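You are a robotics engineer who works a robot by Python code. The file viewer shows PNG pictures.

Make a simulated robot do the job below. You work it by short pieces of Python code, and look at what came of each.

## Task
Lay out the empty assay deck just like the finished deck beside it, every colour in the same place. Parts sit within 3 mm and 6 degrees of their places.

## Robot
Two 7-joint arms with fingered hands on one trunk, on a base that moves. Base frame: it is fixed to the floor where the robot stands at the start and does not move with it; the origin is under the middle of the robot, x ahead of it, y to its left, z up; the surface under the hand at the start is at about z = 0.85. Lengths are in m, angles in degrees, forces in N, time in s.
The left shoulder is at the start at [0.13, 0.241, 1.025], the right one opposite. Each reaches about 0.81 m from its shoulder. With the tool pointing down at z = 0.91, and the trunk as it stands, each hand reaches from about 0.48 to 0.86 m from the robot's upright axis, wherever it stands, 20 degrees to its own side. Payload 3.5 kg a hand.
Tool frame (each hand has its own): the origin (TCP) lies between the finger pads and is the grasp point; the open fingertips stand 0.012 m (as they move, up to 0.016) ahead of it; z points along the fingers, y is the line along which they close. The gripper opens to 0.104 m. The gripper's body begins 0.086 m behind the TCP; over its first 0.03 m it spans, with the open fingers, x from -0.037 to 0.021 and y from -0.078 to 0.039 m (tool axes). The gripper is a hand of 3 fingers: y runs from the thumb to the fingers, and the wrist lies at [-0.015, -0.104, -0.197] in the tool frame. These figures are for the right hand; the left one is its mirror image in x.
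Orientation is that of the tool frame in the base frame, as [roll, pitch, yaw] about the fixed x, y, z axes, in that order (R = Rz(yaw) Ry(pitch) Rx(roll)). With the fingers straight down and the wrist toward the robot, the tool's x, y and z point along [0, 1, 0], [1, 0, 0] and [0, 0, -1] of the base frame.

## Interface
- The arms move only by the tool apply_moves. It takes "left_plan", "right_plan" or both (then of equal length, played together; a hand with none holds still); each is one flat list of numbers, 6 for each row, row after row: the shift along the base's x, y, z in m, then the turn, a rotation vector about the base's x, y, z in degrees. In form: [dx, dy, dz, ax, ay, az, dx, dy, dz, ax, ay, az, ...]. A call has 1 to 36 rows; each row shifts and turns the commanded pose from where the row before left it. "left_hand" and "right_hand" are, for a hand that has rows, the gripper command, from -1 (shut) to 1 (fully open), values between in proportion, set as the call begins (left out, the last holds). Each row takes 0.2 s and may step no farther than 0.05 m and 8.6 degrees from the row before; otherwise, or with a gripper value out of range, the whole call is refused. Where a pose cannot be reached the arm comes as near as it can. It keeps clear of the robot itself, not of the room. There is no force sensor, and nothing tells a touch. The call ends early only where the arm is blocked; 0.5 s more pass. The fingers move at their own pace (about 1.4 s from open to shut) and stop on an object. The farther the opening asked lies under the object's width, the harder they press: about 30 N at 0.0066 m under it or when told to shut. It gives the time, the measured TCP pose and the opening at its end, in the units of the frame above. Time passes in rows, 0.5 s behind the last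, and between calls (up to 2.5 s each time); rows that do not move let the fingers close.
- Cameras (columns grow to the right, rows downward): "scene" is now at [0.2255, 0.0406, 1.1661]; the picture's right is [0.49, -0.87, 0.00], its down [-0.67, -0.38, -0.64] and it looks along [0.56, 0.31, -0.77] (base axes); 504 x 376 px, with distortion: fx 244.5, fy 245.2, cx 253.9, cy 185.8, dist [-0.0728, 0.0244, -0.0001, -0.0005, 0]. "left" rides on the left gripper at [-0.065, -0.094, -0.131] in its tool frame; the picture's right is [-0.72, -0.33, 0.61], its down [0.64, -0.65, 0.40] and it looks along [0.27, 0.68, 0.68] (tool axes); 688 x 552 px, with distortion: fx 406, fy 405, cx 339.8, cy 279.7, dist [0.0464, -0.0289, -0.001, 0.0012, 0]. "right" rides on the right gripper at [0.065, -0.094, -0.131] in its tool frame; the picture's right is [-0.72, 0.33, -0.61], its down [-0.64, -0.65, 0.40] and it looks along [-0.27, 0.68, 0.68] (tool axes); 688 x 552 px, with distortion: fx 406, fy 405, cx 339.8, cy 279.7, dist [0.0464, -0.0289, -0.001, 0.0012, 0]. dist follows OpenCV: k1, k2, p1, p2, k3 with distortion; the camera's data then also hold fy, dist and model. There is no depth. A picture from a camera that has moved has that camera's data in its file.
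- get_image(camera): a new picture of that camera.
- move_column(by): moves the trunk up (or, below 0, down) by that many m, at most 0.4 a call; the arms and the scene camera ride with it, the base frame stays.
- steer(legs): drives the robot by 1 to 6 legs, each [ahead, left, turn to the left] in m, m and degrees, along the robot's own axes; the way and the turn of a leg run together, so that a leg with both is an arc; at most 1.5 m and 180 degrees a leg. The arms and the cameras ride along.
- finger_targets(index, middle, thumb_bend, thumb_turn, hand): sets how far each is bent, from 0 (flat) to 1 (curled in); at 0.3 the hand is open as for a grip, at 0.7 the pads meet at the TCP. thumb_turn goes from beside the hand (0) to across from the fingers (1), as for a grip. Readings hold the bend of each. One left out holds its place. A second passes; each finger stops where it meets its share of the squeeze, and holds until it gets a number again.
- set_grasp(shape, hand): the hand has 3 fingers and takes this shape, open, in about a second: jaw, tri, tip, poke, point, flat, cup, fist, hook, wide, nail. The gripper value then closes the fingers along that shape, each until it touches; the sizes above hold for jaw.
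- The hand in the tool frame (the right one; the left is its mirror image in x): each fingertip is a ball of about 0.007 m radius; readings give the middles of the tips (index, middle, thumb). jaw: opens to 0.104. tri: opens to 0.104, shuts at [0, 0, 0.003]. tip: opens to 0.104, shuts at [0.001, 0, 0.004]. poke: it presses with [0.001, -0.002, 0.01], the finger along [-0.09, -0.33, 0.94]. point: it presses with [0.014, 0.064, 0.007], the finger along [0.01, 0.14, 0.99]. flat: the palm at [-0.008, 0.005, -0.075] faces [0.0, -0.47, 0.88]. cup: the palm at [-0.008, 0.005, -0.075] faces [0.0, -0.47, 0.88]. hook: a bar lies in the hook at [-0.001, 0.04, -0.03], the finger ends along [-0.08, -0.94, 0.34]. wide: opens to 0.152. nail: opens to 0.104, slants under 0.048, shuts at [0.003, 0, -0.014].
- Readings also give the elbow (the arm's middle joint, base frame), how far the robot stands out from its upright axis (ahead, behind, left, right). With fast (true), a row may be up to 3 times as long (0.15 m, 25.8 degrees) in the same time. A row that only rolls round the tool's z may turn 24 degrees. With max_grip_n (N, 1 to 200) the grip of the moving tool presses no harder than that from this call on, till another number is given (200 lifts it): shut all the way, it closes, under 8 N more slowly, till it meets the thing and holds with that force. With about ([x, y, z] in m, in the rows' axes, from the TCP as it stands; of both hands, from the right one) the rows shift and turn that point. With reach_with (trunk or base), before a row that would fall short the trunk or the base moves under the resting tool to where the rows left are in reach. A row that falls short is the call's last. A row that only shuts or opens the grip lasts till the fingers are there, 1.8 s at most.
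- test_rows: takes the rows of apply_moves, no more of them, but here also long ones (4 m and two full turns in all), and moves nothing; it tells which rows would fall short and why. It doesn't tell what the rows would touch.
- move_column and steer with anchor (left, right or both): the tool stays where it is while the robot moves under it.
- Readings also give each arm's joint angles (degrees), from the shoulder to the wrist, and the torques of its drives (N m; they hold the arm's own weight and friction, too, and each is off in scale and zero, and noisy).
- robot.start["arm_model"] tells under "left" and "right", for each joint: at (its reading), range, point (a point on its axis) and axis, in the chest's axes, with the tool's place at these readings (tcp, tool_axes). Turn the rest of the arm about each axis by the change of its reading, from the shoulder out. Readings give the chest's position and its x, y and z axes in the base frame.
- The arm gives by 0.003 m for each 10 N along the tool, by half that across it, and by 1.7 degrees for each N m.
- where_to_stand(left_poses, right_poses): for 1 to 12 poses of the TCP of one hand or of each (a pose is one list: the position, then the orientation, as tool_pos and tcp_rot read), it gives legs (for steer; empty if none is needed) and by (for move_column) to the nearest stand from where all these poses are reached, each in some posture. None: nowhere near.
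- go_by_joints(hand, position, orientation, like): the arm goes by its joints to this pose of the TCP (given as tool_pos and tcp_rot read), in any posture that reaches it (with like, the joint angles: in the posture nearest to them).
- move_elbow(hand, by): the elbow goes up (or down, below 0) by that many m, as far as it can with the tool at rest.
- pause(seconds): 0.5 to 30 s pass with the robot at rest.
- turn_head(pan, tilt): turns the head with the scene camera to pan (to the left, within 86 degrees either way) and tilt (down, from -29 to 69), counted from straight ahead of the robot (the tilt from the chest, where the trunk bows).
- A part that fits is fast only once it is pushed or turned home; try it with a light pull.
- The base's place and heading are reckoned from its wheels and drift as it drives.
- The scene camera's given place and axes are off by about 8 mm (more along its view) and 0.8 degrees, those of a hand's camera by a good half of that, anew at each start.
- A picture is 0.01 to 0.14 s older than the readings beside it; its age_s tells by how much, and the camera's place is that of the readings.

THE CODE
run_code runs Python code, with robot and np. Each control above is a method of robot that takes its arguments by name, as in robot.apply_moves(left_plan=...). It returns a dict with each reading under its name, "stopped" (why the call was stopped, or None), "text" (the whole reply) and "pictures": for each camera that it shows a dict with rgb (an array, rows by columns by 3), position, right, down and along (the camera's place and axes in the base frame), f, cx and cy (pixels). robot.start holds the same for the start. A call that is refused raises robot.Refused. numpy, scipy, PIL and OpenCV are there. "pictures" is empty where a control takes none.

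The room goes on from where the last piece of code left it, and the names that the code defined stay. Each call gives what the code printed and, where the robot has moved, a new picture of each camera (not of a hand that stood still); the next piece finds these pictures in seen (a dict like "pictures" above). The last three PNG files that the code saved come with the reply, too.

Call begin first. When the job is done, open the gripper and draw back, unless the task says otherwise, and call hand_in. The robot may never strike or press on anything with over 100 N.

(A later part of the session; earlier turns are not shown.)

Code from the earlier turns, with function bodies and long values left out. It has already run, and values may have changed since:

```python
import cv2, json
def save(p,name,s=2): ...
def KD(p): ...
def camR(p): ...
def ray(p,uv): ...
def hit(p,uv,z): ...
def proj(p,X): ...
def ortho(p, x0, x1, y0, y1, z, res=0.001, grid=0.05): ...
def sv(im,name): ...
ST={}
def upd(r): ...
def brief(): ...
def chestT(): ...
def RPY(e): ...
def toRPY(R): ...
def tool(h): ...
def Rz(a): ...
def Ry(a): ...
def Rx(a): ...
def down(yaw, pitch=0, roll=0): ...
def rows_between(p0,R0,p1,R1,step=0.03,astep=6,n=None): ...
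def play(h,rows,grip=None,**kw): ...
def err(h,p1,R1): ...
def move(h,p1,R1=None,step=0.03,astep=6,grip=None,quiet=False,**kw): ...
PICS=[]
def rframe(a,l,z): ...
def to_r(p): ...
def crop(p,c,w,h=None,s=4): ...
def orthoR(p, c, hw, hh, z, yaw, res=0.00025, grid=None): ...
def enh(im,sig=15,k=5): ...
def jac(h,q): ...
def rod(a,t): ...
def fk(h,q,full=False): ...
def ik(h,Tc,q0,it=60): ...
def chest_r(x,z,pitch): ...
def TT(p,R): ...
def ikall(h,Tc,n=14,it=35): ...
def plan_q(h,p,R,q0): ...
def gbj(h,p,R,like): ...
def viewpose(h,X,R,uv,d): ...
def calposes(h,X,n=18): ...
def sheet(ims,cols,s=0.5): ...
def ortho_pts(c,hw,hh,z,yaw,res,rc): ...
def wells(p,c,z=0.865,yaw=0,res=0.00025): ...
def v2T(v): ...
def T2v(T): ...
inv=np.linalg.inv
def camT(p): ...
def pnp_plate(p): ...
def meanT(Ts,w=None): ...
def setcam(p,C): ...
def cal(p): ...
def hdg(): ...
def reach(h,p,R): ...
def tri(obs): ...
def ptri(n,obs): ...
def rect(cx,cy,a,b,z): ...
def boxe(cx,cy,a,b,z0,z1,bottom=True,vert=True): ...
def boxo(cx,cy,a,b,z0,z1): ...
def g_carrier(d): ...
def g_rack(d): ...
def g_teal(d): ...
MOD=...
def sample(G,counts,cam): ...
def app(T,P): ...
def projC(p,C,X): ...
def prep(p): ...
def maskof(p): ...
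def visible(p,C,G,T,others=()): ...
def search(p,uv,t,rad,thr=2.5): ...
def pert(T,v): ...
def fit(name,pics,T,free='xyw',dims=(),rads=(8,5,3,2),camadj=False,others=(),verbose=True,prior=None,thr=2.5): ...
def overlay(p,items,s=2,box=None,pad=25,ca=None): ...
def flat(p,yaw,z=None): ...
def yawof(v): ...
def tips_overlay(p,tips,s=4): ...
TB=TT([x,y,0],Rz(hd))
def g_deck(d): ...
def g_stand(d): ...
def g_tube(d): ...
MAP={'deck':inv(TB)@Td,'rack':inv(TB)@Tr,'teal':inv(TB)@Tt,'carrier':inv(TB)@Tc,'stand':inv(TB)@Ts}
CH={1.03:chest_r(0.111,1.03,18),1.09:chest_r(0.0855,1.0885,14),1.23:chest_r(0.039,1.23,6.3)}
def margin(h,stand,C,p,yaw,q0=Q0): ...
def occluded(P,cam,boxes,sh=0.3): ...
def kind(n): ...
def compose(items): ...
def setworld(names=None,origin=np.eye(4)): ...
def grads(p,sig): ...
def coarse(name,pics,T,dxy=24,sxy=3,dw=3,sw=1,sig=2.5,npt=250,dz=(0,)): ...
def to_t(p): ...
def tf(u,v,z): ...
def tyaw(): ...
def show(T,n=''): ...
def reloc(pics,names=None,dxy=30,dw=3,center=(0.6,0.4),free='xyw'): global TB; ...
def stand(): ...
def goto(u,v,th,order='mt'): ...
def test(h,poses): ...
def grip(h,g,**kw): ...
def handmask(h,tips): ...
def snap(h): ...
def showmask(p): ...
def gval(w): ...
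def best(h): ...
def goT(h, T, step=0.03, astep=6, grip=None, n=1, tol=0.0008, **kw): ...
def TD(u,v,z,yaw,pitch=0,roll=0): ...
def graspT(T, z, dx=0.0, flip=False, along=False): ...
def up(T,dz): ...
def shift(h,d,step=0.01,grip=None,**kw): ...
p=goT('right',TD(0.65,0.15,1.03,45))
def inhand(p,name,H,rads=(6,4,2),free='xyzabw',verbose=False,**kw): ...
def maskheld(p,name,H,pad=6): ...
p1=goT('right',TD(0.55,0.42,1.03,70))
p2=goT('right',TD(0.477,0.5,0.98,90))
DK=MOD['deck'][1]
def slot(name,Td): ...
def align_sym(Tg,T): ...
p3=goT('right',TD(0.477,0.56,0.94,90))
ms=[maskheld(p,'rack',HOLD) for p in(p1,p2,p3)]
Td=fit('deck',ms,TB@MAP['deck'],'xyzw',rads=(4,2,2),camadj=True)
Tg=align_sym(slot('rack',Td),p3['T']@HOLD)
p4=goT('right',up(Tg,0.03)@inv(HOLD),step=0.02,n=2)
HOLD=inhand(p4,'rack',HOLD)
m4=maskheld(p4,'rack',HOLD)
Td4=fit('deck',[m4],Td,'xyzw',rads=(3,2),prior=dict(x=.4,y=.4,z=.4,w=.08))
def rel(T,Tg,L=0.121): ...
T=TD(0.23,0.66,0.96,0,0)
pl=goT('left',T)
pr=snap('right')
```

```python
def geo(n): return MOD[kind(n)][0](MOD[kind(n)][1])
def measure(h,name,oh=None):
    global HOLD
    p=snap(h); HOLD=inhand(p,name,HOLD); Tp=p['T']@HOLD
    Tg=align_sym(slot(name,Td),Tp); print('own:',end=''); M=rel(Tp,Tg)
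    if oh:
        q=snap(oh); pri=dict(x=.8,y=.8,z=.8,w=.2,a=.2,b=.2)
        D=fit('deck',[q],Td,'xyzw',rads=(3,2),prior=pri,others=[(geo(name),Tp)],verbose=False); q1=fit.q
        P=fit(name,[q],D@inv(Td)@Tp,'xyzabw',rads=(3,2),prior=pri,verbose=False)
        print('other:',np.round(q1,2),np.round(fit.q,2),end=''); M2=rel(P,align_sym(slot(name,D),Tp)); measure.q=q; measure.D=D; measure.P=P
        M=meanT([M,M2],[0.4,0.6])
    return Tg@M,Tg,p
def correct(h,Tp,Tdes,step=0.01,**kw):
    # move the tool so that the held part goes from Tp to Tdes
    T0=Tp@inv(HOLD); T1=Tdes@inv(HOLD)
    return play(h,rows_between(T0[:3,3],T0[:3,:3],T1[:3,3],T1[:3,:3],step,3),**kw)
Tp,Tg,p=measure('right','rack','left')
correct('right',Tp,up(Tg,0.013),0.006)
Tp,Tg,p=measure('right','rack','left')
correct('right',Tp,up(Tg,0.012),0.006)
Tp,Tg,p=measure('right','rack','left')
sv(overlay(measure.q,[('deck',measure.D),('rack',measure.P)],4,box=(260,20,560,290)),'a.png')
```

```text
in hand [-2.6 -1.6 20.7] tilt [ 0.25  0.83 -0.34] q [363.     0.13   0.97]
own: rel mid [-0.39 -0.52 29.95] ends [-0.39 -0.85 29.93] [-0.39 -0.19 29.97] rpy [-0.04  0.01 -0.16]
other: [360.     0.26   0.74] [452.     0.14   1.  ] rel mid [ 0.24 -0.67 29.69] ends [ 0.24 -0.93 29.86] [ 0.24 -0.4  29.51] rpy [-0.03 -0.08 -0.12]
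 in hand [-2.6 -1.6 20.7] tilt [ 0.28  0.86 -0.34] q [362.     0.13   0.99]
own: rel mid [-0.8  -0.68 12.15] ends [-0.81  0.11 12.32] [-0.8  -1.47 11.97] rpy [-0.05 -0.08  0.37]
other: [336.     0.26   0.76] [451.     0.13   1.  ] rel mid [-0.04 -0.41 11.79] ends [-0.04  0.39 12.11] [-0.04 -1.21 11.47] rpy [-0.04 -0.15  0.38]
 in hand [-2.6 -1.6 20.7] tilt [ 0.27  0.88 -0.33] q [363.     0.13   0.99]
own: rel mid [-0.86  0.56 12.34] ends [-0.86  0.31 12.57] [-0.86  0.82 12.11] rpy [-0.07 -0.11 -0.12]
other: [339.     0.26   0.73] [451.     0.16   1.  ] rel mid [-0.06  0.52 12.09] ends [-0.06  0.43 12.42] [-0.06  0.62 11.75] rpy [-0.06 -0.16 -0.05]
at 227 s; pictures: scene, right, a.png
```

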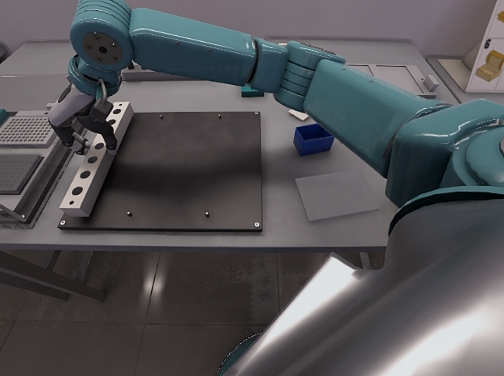

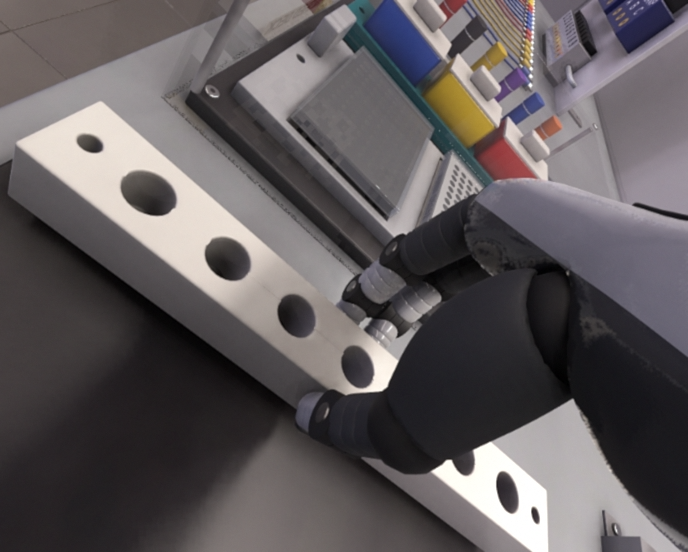

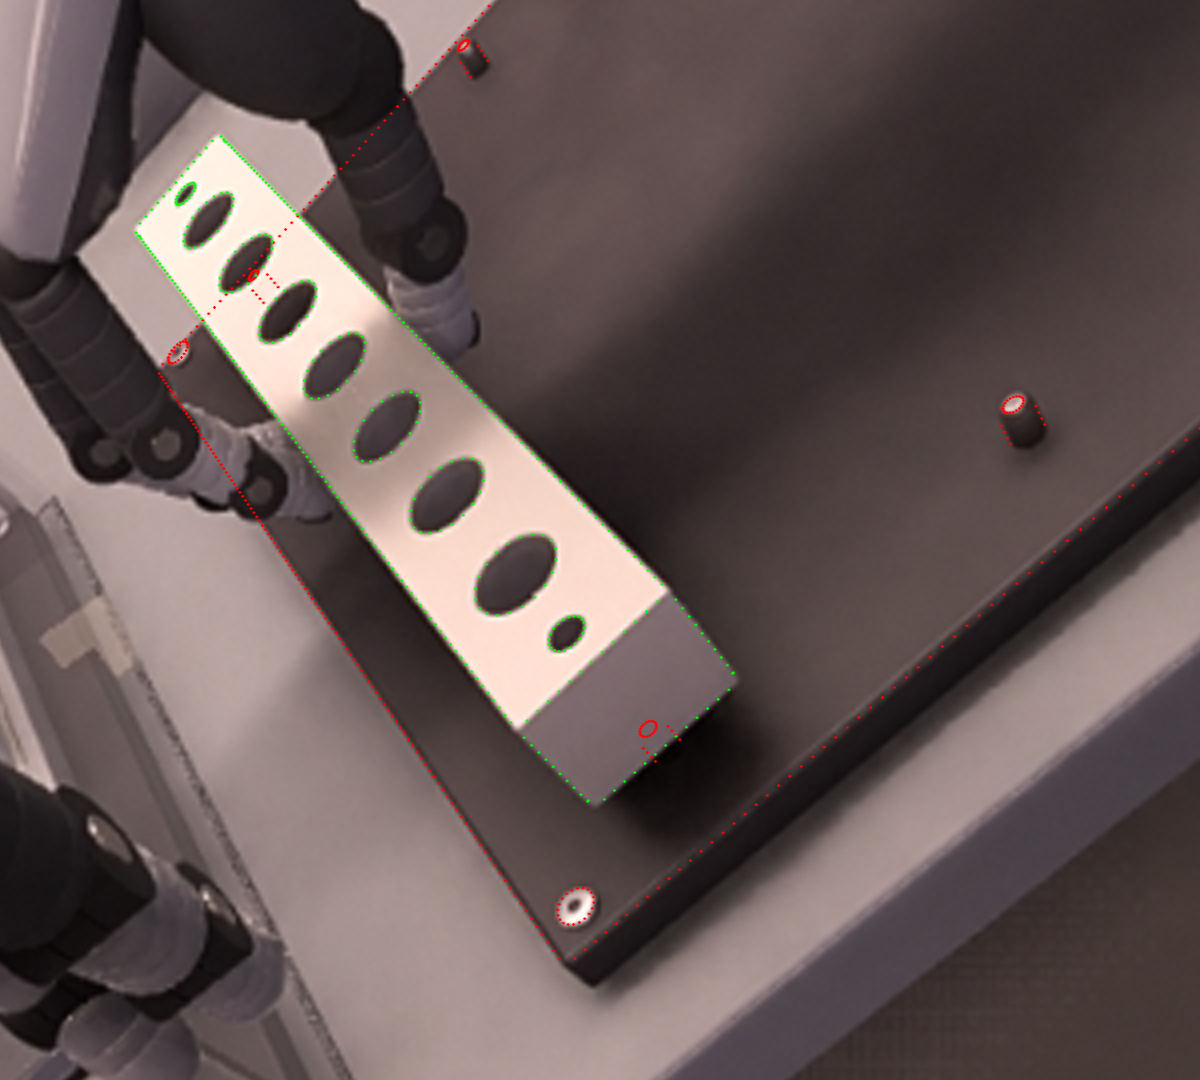

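```python
Tp2=Tp.copy(); d=(up(Tg,0.007)[:3,3]-Tp[:3,3]); d[:2]*=0.6
shift('right',d,0.002); Tp,Tg,p=measure('right','rack','left')
if (inv(Tg)@Tp)[2,3]<0.008 and abs(toRPY((inv(Tg)@Tp)[:3,:3])[1])<0.6:
    shift('right',[0,0,-0.004],0.002); Tp,Tg,p=measure('right','rack','left')
    shift('right',[0,0,-(inv(Tg)@Tp)[2,3]-0.0005],0.002); Tp,Tg,p=measure('right','rack','left')
sv(overlay(measure.q,[('deck',measure.D),('rack',measure.P)],4,box=(260,20,560,290)),'a.png')
```

```text
in hand [-2.5 -1.6 20.7] tilt [ 0.27  1.01 -0.43] q [363.     0.13   0.99]
own: rel mid [ 0.16 -0.34  7.68] ends [ 0.16 -0.4   8.17] [ 0.16 -0.28  7.2 ] rpy [ 0.04 -0.23 -0.03]
other: [332.     0.25   0.77] [451.     0.15   1.  ] rel mid [ 0.78 -0.47  7.58] ends [ 0.77 -0.49  8.18] [ 0.78 -0.44  6.97] rpy [ 0.05 -0.29 -0.01]
 in hand [-2.5 -1.6 20.7] tilt [ 0.2   1.02 -0.41] q [362.     0.12   0.99]
own: rel mid [-0.22 -1.07  2.45] ends [-0.22 -1.16  3.  ] [-0.22 -0.98  1.89] rpy [-0.14 -0.26 -0.04]
other: [338.     0.25   0.72] [451.     0.16   1.  ] rel mid [ 0.3  -0.61  2.68] ends [ 0.3  -0.55  3.36] [ 0.3  -0.67  1.99] rpy [-0.13 -0.32  0.03]
 in hand [-2.6 -1.6 20.6] tilt [ 0.    0.64 -0.41] q [364.     0.14   1.  ]
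own: rel mid [ 0.16 -1.18  1.85] ends [ 0.16 -1.35  1.55] [ 0.16 -1.02  2.14] rpy [-0.34  0.14 -0.08]
other: [334.     0.31   0.7 ] [451.     0.14   1.  ] rel mid [ 0.59 -0.63  1.74] ends [ 0.59 -0.59  1.71] [ 0.59 -0.67  1.77] rpy [-0.34  0.02  0.02]
at 229 s; pictures: scene, right, a.png
```

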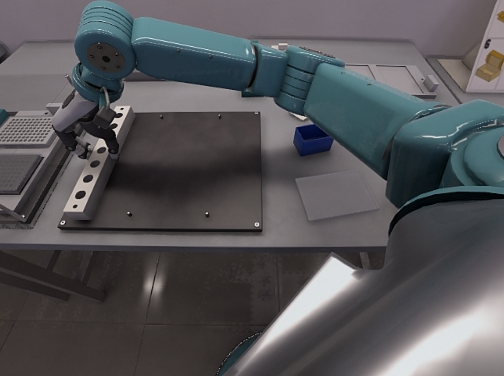

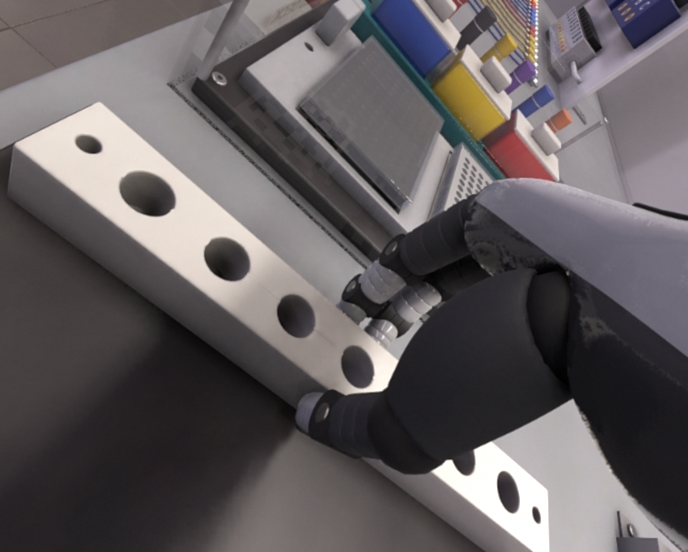

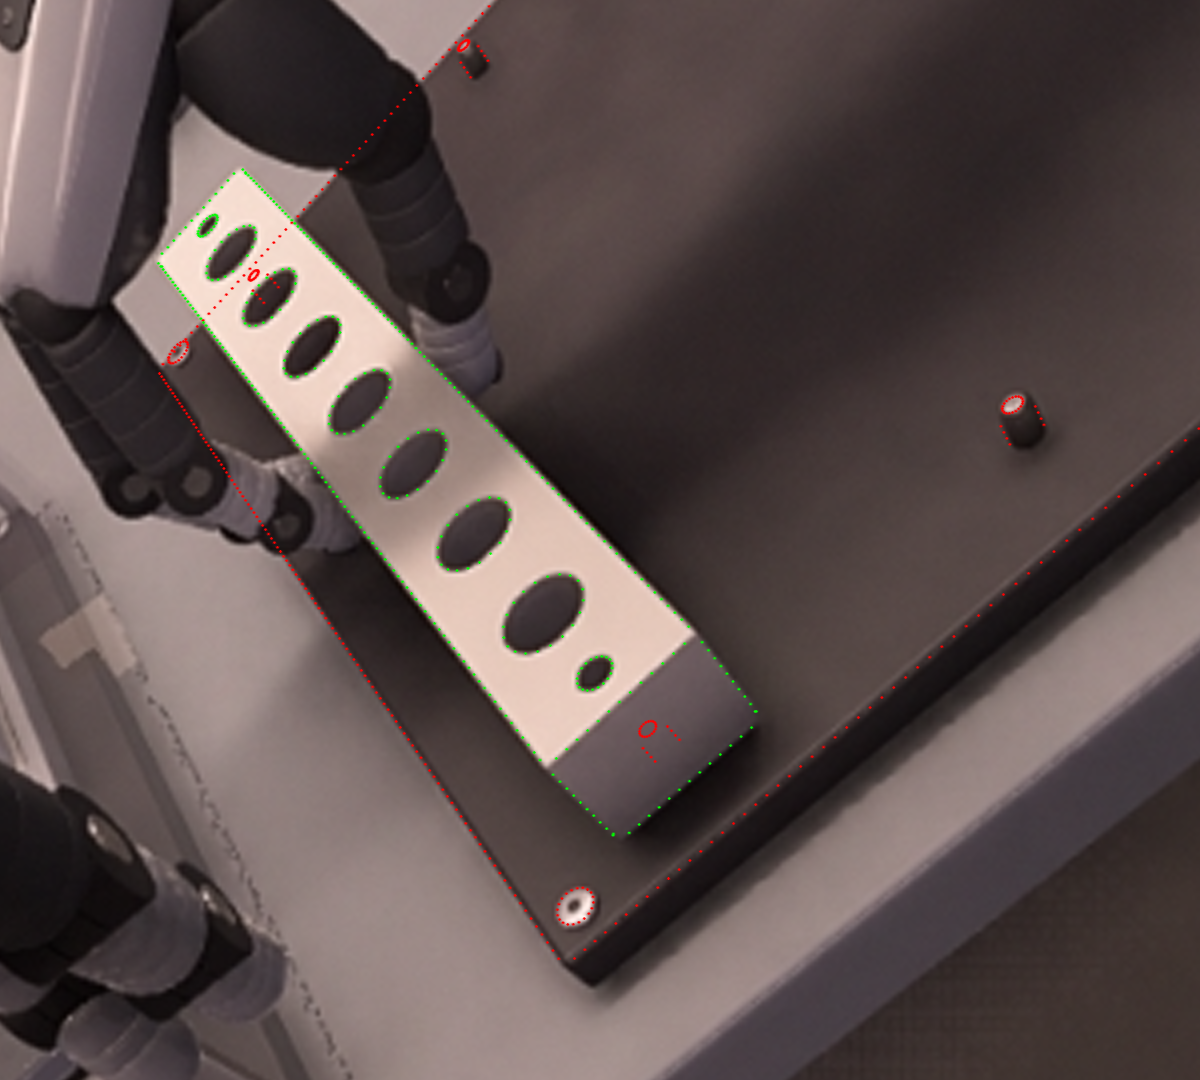

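```python
grip('right',gval(0.055))
p=snap('right'); T=fit('rack',[p],Tp,'xyzabw',rads=(4,2)); rel(T,Tg)
shift('right',[0,0,0.07],0.015)
p=snap('right'); q=snap('left')
T=fit('rack',[p,q],T,'xyzabw',rads=(4,2),camadj=True); rel(T,Tg)
MAP['rack']=inv(TB)@T
D=fit('deck',[p,q],Td,'xyzw',rads=(3,2),camadj=True,others=[(geo('rack'),T)]); rel(T,align_sym(slot('rack',D),T))
MAP['rack']=MAP['deck']@inv(D)@T
sv(np.hstack([overlay(x,[('deck',D),('rack',T)],1) for x in(p,q)]),'a.png')
```

```text
rack n 381 med|r| 0.12 in<0.7 0.99 pos(r) [ 0.6019 -0.0712  0.8619] rpy(r) [ -0.37   0.1  134.89] sd [0.07 0.1  0.1  0.18 0.08 0.05]
 rel mid [-0.77 -1.05  1.55] ends [-0.77 -1.17  1.33] [-0.77 -0.93  1.77] rpy [-0.37  0.1  -0.06]
rack n 849 med|r| 0.12 in<0.7 1.00 pos(r) [ 0.6012 -0.0708  0.8628] rpy(r) [ -0.15  -0.04 134.93] sd [0.47 0.42 0.42 0.22 0.1  0.06]
 rel mid [-0.01 -0.71  2.47] ends [-0.01 -0.76  2.54] [-0.01 -0.67  2.39] rpy [-0.15 -0.04 -0.02]
deck n 450 med|r| 0.11 in<0.7 0.88 pos(r) [ 0.5096 -0.1632  0.8611] rpy(r) [  0.     0.   -45.02] sd [0.44 0.51 0.63 0.08]
 rel mid [ 0.53 -0.29  1.68] ends [ 0.53 -0.39  1.75] [ 0.53 -0.18  1.6 ] rpy [-0.15 -0.04 -0.05]
at 232 s; pictures: scene, right, a.png
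```

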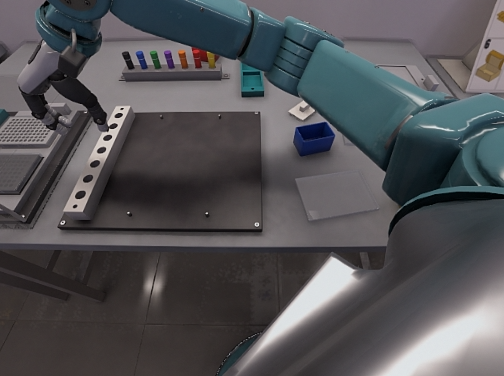

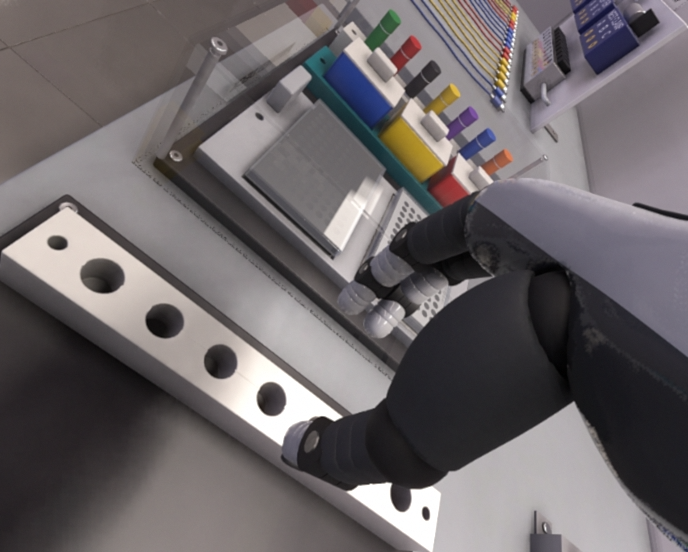

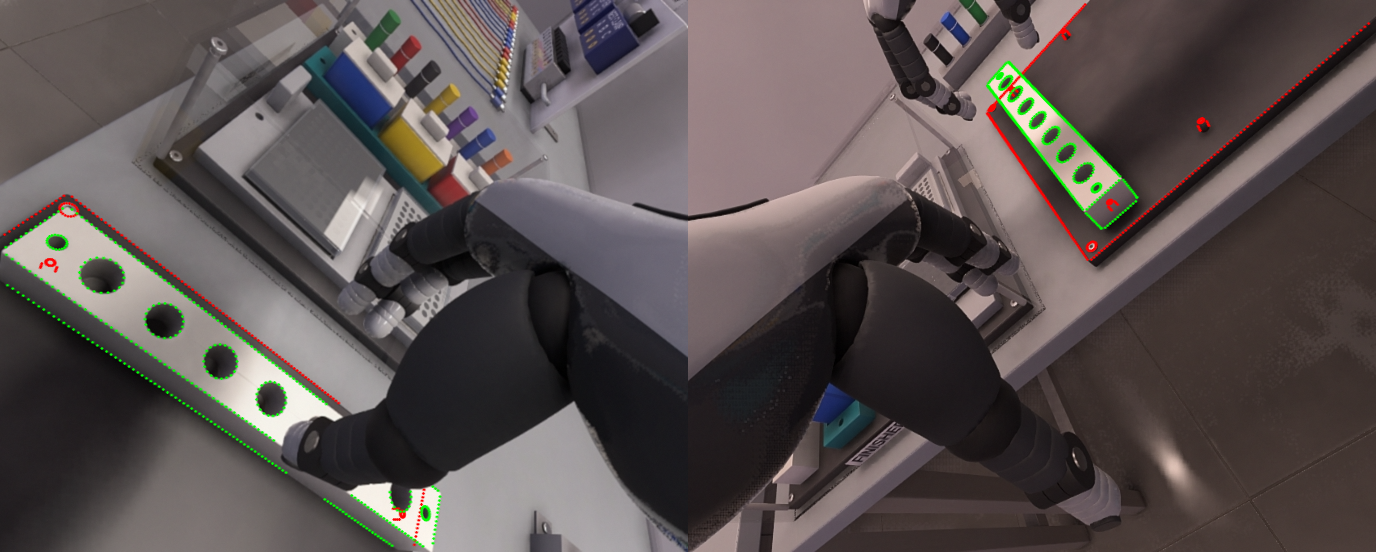

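```python
RP=PICS[:4]
for p in RP: p['mask']=handmask('right',[[0.006,0.0581,0.0029],[-0.0114,0.059,0.0045],[0.0,-0.059,0.0028]])
a,_=tri([(RP[0],(222,449)),(RP[1],(233,514))]); b,_=tri([(RP[0],(351,256)),(RP[2],(340,324))]); c,_=tri([(RP[3],(228,138)),(RP[2],(16,59))]); print(a,b,c)
yw=yawof(b-a); Tf=flat((a+b)/2+Rz(yw)@[0,0.1608,0],yw,0.8603)
REF={}
sl={n:up(slot(n,Tf),0.0017) for n in('rack','teal','carrier')}
Tf=fit('deck',RP,Tf,'xyzw',rads=(4,3,2),others=[(geo(n),sl[n]) for n in sl])
for n in sl:
    T=up(slot(n,Tf),0.0017 if n!='carrier' else -0.002)
    T=fit(n,RP,T,'xyzw',rads=(4,3,2)); REF[n]=inv(Tf)@T; rel(T,slot(n,Tf))
sv(np.hstack([overlay(p,[('deck',Tf)]+[(n,Tf@REF[n]) for n in REF],2,box=(0,0,400,552)) for p in(RP[0],RP[3])]),'a.png')
```

```text
[0.19005491 0.73420765 0.86658741] [0.45785312 0.78429066 0.86588233] [0.3998201  1.10075634 0.86344318]
deck n 1158 med|r| 0.33 in<0.7 0.76 pos(r) [0.8093 0.1361 0.8609] rpy(r) [  0.     0.   -44.35] sd [0.07 0.08 0.16 0.03]
rack n 1160 med|r| 0.34 in<0.7 0.82 pos(r) [0.9002 0.2291 0.8601] rpy(r) [  0.     0.   -44.32] sd [0.15 0.1  0.26 0.04]
 rel mid [ 0.08  0.13 -0.84] ends [ 0.08  0.19 -0.84] [ 0.08  0.06 -0.84] rpy [0.   0.   0.03]
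teal n 1802 med|r| 0.43 in<0.7 0.66 pos(r) [0.8438 0.1718 0.861 ] rpy(r) [  0.     0.   -44.34] sd [0.1  0.06 0.29 0.03]
 rel mid [-0.26 -0.49  0.02] ends [-0.26 -0.47  0.02] [-0.26 -0.52  0.02] rpy [0.   0.   0.01]
carrier n 2435 med|r| 0.47 in<0.7 0.69 pos(r) [0.7532 0.0793 0.8593] rpy(r) [  0.     0.   -44.27] sd [0.07 0.05 0.18 0.03]
 rel mid [-0.38 -0.08 -1.6 ] ends [-0.39  0.09 -1.6 ] [-0.38 -0.26 -1.6 ] rpy [0.   0.   0.08]
at 232 s; pictures: a.png
```

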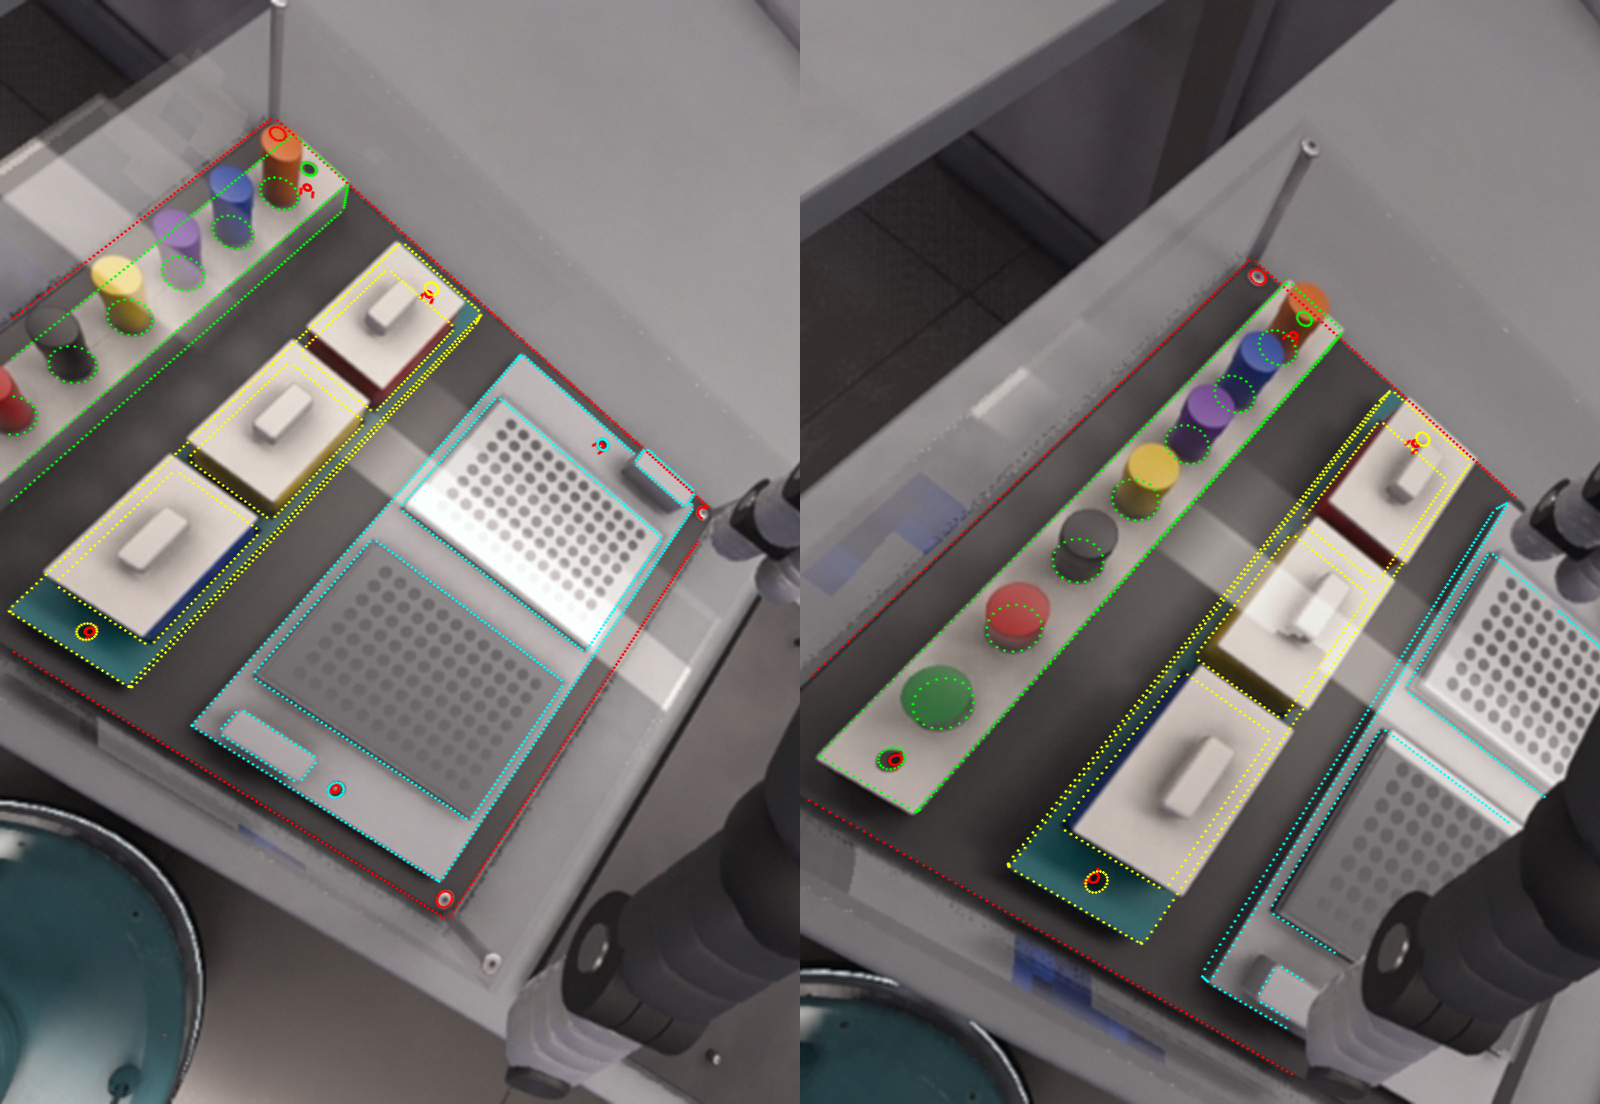

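```python
goT('left',TT(rframe(0.45,0.35,1.12),down(hdg()-10)))
goT('right',TD(0.55,0.42,1.05,75))
for z in(1.03,1.09):
  for th in(55,65,75):
    o=[]
    for v in np.arange(0.0,0.36,0.05):
        ms=[margin('right',(0.02,v,th),CH[z],[0.822,0.3227,zz],93,[90,40,-55,50,80,-70,-20]) for zz in(0.86,0.95)]
        o.append((int(min(m for m,q in ms)),int(ms[0][1][3])))
    print(z,th,o)
```

```text
left at [0.0703 0.7841 1.1208] err [-1.1 -3.8  0.8] [ 0.03 -0.57 -0.11] q [ 105   70  -38  114   92 -107   32] w 0.1037
right at [0.5508 0.4189 1.0495] err [ 1.  -0.9 -0.5] [-0.22  0.06 -0.08] q [ 96  56 -45 109  85 -93  19] w 0.0532
1.03 55 [(-1, 22), (-1, 2), (-1, 33), (19, 42), (16, 47), (13, 48), (10, 47), (5, 42)]
1.03 65 [(-1, 2), (-1, 33), (18, 43), (15, 48), (12, 49), (8, 48), (2, 44), (9, 35)]
1.03 75 [(-1, 24), (15, 37), (12, 43), (8, 45), (18, 44), (15, 39), (-1, 29), (-1, 6)]
1.09 55 [(-1, 22), (-1, 22), (-1, 2), (16, 24), (23, 35), (21, 38), (18, 38), (14, 34)]
1.09 65 [(-1, 28), (-1, 2), (24, 30), (23, 38), (22, 42), (20, 42), (18, 39), (11, 30)]
1.09 75 [(-1, 22), (17, 25), (23, 36), (24, 40), (21, 40), (21, 37), (18, 28), (-1, 10)]
at 236 s; pictures: scene, right, left
```

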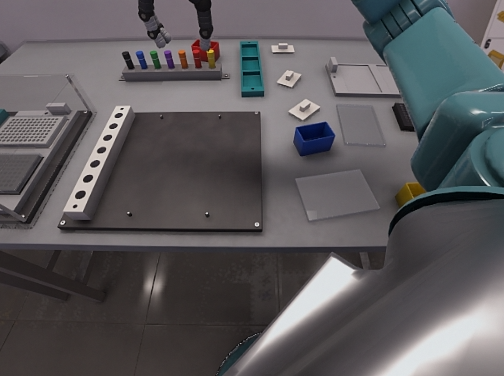

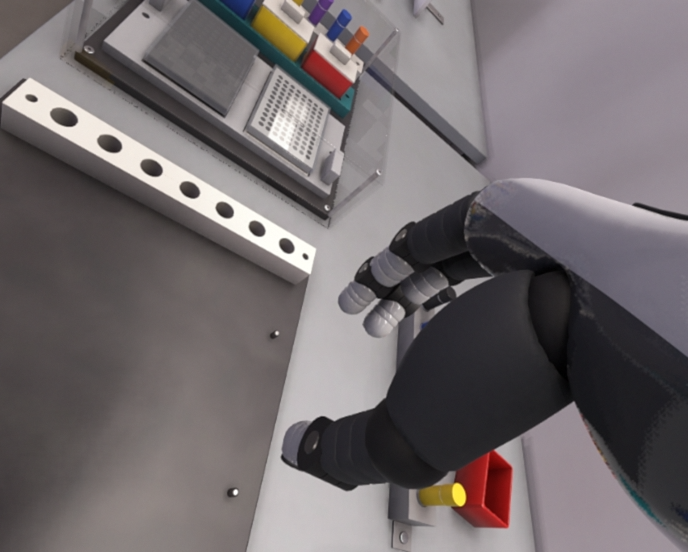

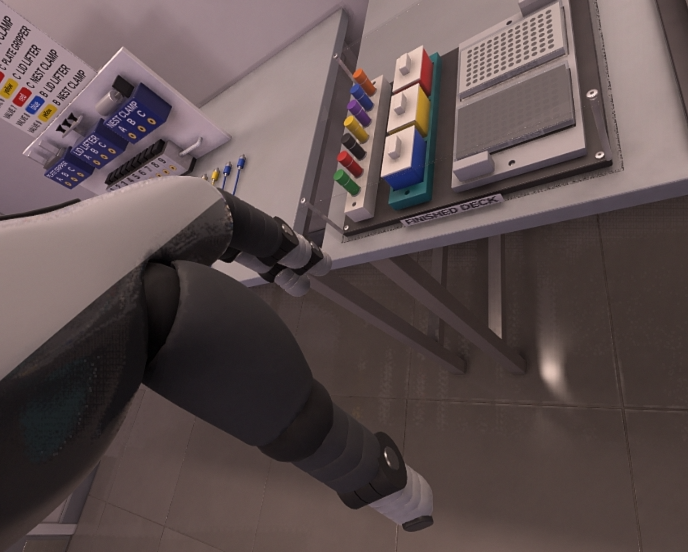

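```python
goto(0.015,0.18,63,'tm')
p0=snap('right'); reloc([p0],dxy=15,dw=1.5); print(stand())
p1=goT('right',TD(0.74,0.26,1.0,80),grip=gval(0.078))
p2=goT('right',TD(0.81,0.30,0.96,93))
Tt=fit('teal',[p1,p2],TB@MAP['teal'],'xyzw',rads=(5,3,2),camadj=True); show(Tt,'teal')
sv(np.hstack([overlay(p,[('teal',Tt)],1) for p in(p1,p2)]),'a.png')
```

```text
stand [ 0.008  0.184 62.95 ] out [0.596, 0.24, 0.591, 0.555]
reloc shift [ 3.1 -3.   0. ] -0.22 q [691.     0.12   0.93]
[ 0.00632482  0.18529221 63.17425173]
right at [0.7402 0.262  1.    ] err [-0.1  2.  -0. ] [0.01 0.4  0.34] q [ 80 104 -52  80 116 -77 -38] w 0.0797
right at [0.8097 0.3014 0.9595] err [-0.6  1.3 -0.5] [-0.    0.04 -0.12] q [ 90  76 -42  40  95 -95 -64] w 0.0797
teal n 871 med|r| 0.14 in<0.7 0.91 pos(r) [ 0.4899 -0.664   0.8496] rpy(r) [  0.     0.   -60.13] sd [0.41 0.41 0.43 0.07]
teal table [0.8201 0.3227 0.8496] [0.   0.   3.05]
at 243 s; pictures: scene, right, left, a.png
```

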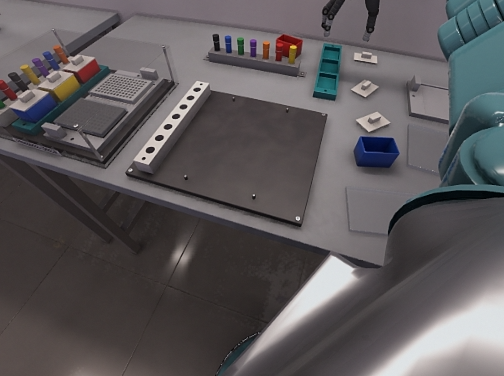

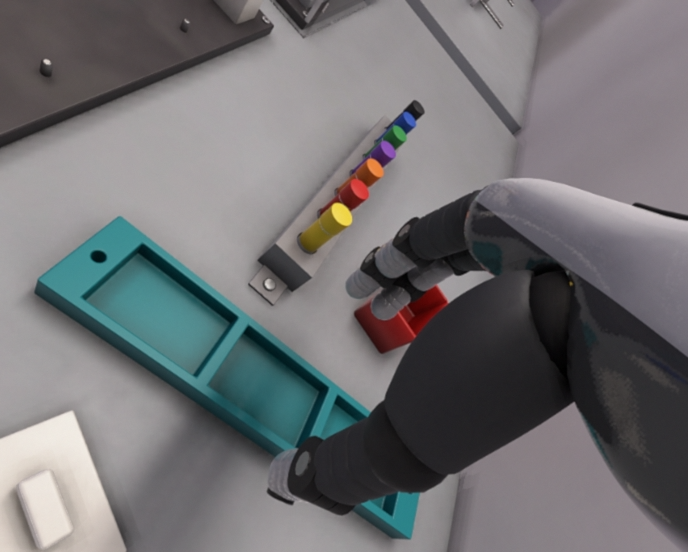

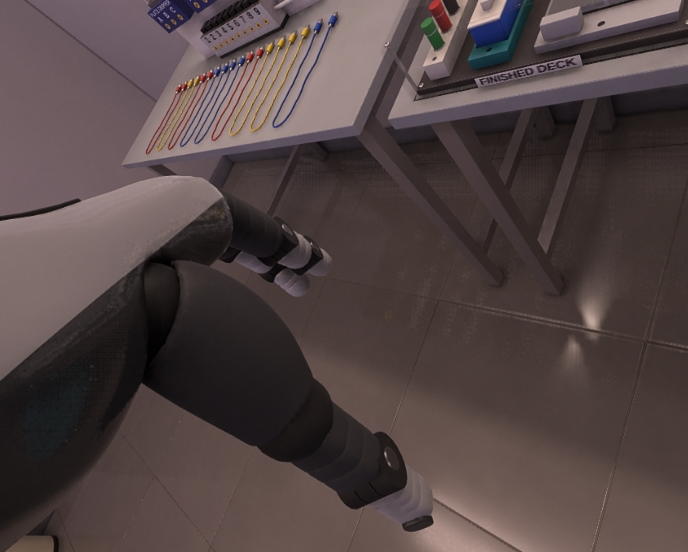

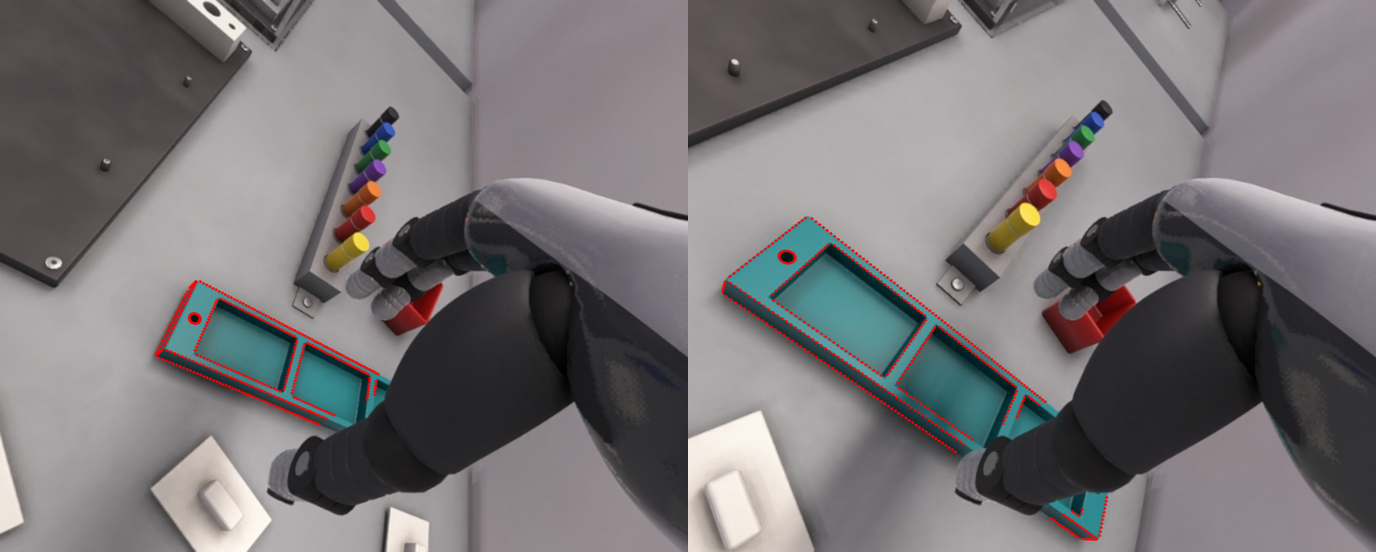

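```python
def toward(T,yaw):
    # the equivalent pose (turned by 180) whose x axis is nearest to the table heading yaw
    return T if T[:3,0]@(Rz(tyaw()+yaw)[:,0])>0 else T@TT([0,0,0],Rz(180))
def pick(h,name,T,z,dx,N,along=False,pre=0.03,lift=0.025,minq=0.6,pics=(),dims=(),free='xyzw',**kw):
    global HOLD
    G=graspT(T,z,dx,along=along)
    pa=goT(h,up(G,pre),step=0.02)
    T1=fit(name,list(pics)+[pa],T,free,rads=(4,2),camadj=True,**kw)
    if fit.q[2]<minq or np.linalg.norm((T1-T)[:3,3])>0.003: print('PART NOT AS EXPECTED'); sv(overlay(pa,[(name,T1)],2),'a.png'); return None
    G=graspT(T1,z,dx,along=along)
    pb=goT(h,up(G,0.008),step=0.01)
    pb=goT(h,G,step=0.004,n=2)
    T2=fit(name,[pb],T1,'xyw',rads=(4,2),**kw); q=fit.q; print('in tool',((inv(pb['T'])@T2)[:3,3]*1000).round(1))
    if q[2]<minq or np.linalg.norm((T2-T1)[:3,3])>0.003: print('PART NOT AS EXPECTED'); sv(overlay(pb,[(name,T2)],2),'a.png'); return None
    if dims:
        T2=fit(name,list(pics)+[pa,pb],T2,'xyzw',dims=dims,rads=(3,2,2),camadj=True); MOD[name][1].update(fit.d); T2=fit(name,[pb],T2,'xyw',rads=(2,))
    grip(h,-1,max_grip_n=N); print(ST[h+'_grip_width'],ST[h+'_fingertips'])
    p=snap(h); HOLD=inhand(p,name,inv(pb['T'])@T2,rads=(8,6,4,2),free='xyw')
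    if lift:
        shift(h,[0,0,lift],0.006)
        p=snap(h); HOLD=inhand(p,name,HOLD,rads=(8,6,4,2))
    sv(overlay(p,[(name,p['T']@HOLD)],2),'a.png')
    return p
Tt=toward(Tt,180)
p=pick('right','teal',Tt,0.8645,0.002,20,pics=[p1,p2],dims=['W','pa','pb','p','r'])
```

```text
right at [0.8164 0.3204 0.8952] err [-1.3 -2.5  0.7] [-0.16 -0.19 -0.41] q [ 80  73 -41  38 100 -86 -68] w 0.0797
teal n 1332 med|r| 0.14 in<0.7 0.93 pos(r) [ 0.4898 -0.664   0.8494] rpy(r) [  0.     0.   119.83] sd [0.32 0.31 0.32 0.05]
right at [0.8191 0.3236 0.8727] err [0.9 1.2 0.2] [0.23 0.03 0.25] q [ 78  71 -41  34 101 -84 -72] w 0.0797
right at [0.8175 0.323  0.8655] err [-0.5  0.4  1. ] [0.14 0.01 0.35] q [ 75  72 -40  36 102 -83 -72] w 0.0797
teal n 433 med|r| 0.29 in<0.7 0.81 pos(r) [ 0.4902 -0.6637  0.8494] rpy(r) [  0.     0.   119.87] sd [0.07 0.05 0.04]
in tool [-2.3 -0.1 16.2]
teal n 1786 med|r| 0.13 in<0.7 0.92 pos(r) [ 0.4898 -0.6639  0.8496] rpy(r) [  0.     0.   119.83] sd [0.27 0.27 0.28 0.05]
    {'W': 55.57, 'pa': 70.0, 'pb': 45.74, 'p': 77.08, 'r': 3.61} [0.08 0.11 0.11 0.07 0.07]
teal n 439 med|r| 0.28 in<0.7 0.79 pos(r) [ 0.4901 -0.6638  0.8496] rpy(r) [  0.     0.   119.87] sd [0.06 0.05 0.04]
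0.0544 [[0.0057, 0.032, 0.0053], [-0.0107, 0.0326, 0.0044], [0.0003, -0.0381, 0.0036]]
 in hand [-2.5 -1.1 15.9] tilt [0.14 0.02 0.41] q [420.     0.22   0.85]
 in hand [-2.4 -1.4 15.5] tilt [-0.13  1.51  0.71] q [416.     0.16   0.93]
at 250 s; pictures: scene, right, a.png
```

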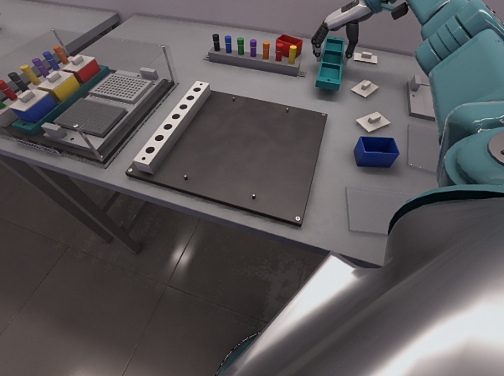

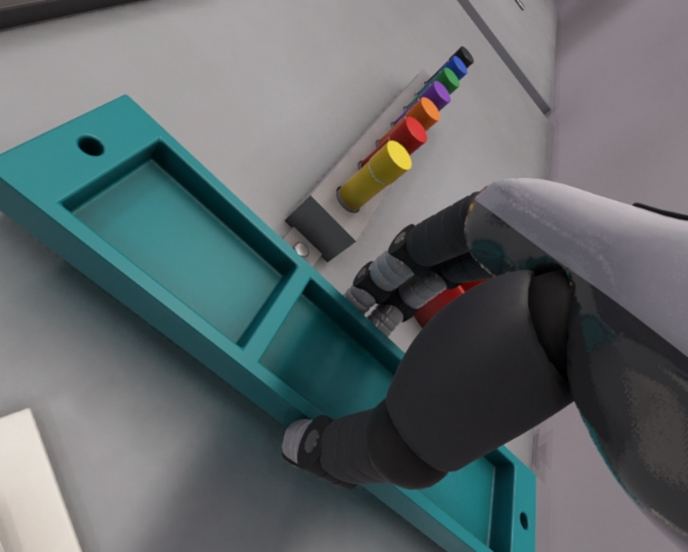

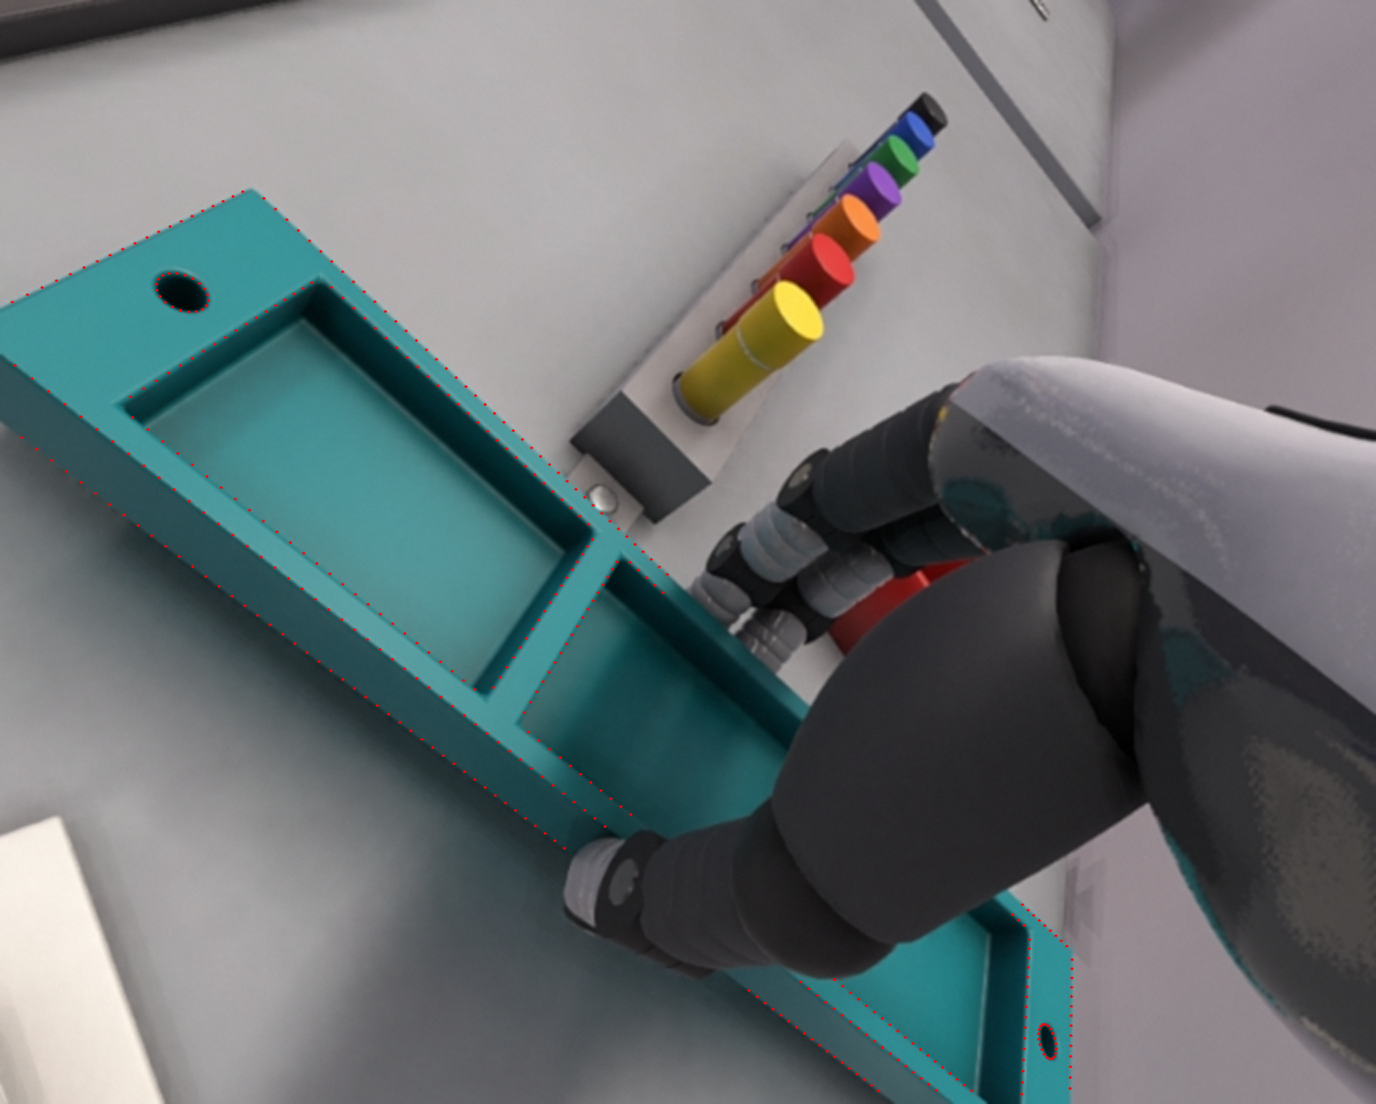

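```python
MAP.pop('teal')
p=goT('right',TD(0.80,0.32,0.97,93),step=0.02)
p=goT('right',TD(0.58,0.40,1.0,95),step=0.025); HOLD=inhand(p,'teal',HOLD)
goto(0.0,0.16,45)
p1=goT('right',TD(0.50,0.36,1.0,80)); HOLD=inhand(p1,'teal',HOLD)
reloc([maskheld(p1,'teal',HOLD)],dxy=15,dw=1.5); print(stand())
goT('left',TD(0.18,0.62,1.05,10,0))
pl=goT('left',TD(0.22,0.58,0.96,0,0))
p2=goT('right',TD(0.477,0.47,0.96,90)); HOLD=inhand(p2,'teal',HOLD)
ms=[maskheld(p,'teal',HOLD) for p in(p1,p2)]
setworld(['deck','rack'],MAP['deck'])
Td=fit('world',ms+[pl],TB@MAP['deck'],'xyzw',rads=(4,2,2),camadj=True); show(Td,'deck')
sv(np.hstack([overlay(p,[('world',Td)],1) for p in(ms[1],pl)]),'a.png')
```

```text
right at [0.7977 0.3193 0.9703] err [-2.1 -1.1  0.3] [ 0.16 -0.04 -0.21] q [ 86  76 -38  47  95 -94 -58] w 0.048
right at [0.5804 0.3998 0.9981] err [ 0.4 -0.1 -1.9] [-0.34 -0.05  0.  ] q [ 71  94 -35 111 108 -74 -11] w 0.0472
 in hand [-2.7 -1.2 15.3] tilt [-0.05  1.97  0.44] q [417.     0.2    0.93]
stand [ 0.002  0.157 45.374] out [0.525, 0.24, 0.591, 0.603]
right at [0.4985 0.3601 0.9993] err [-1.5 -0.1 -0.7] [-0.01  0.08 -0.34] q [ 86  56 -41 122  82 -90  25] w 0.0467
 in hand [-2.  -1.8 15.5] tilt [-0.17  1.25  0.9 ] q [415.     0.2    0.92]
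reloc shift [-2.3  1.4  0. ] 0.16 q [610.     0.26   0.97]
[ 0.00342098  0.15736492 45.2103464 ]
left at [0.1805 0.6202 1.0484] err [ 0.4  0.3 -1.6] [-0.16  0.13  0.23] q [ 97  56 -42 125  91 -96  32] w 0.1037
left at [0.2193 0.5801 0.9611] err [-0.7 -0.1  1.1] [ 0.09 -0.28 -0.14] q [ 85  52 -50 132  79 -84  28] w 0.1037
right at [0.4772 0.4699 0.9605] err [ 0.2 -0.1  0.5] [-0.31 -0.07 -0.26] q [ 87  36 -51 106  72 -86  16] w 0.047
 in hand [-2.6 -1.6 15.6] tilt [-0.26  0.43  0.69] q [411.     0.23   0.91]
world n 1681 med|r| 0.16 in<0.7 0.97 pos(r) [ 0.5545 -0.1178  0.8603] rpy(r) [  0.     0.   -45.07] sd [0.34 0.35 0.35 0.06]
deck table [0.4776 0.4679 0.8603] [0.   0.   0.14]
at 262 s; pictures: scene, right, left, a.png
```

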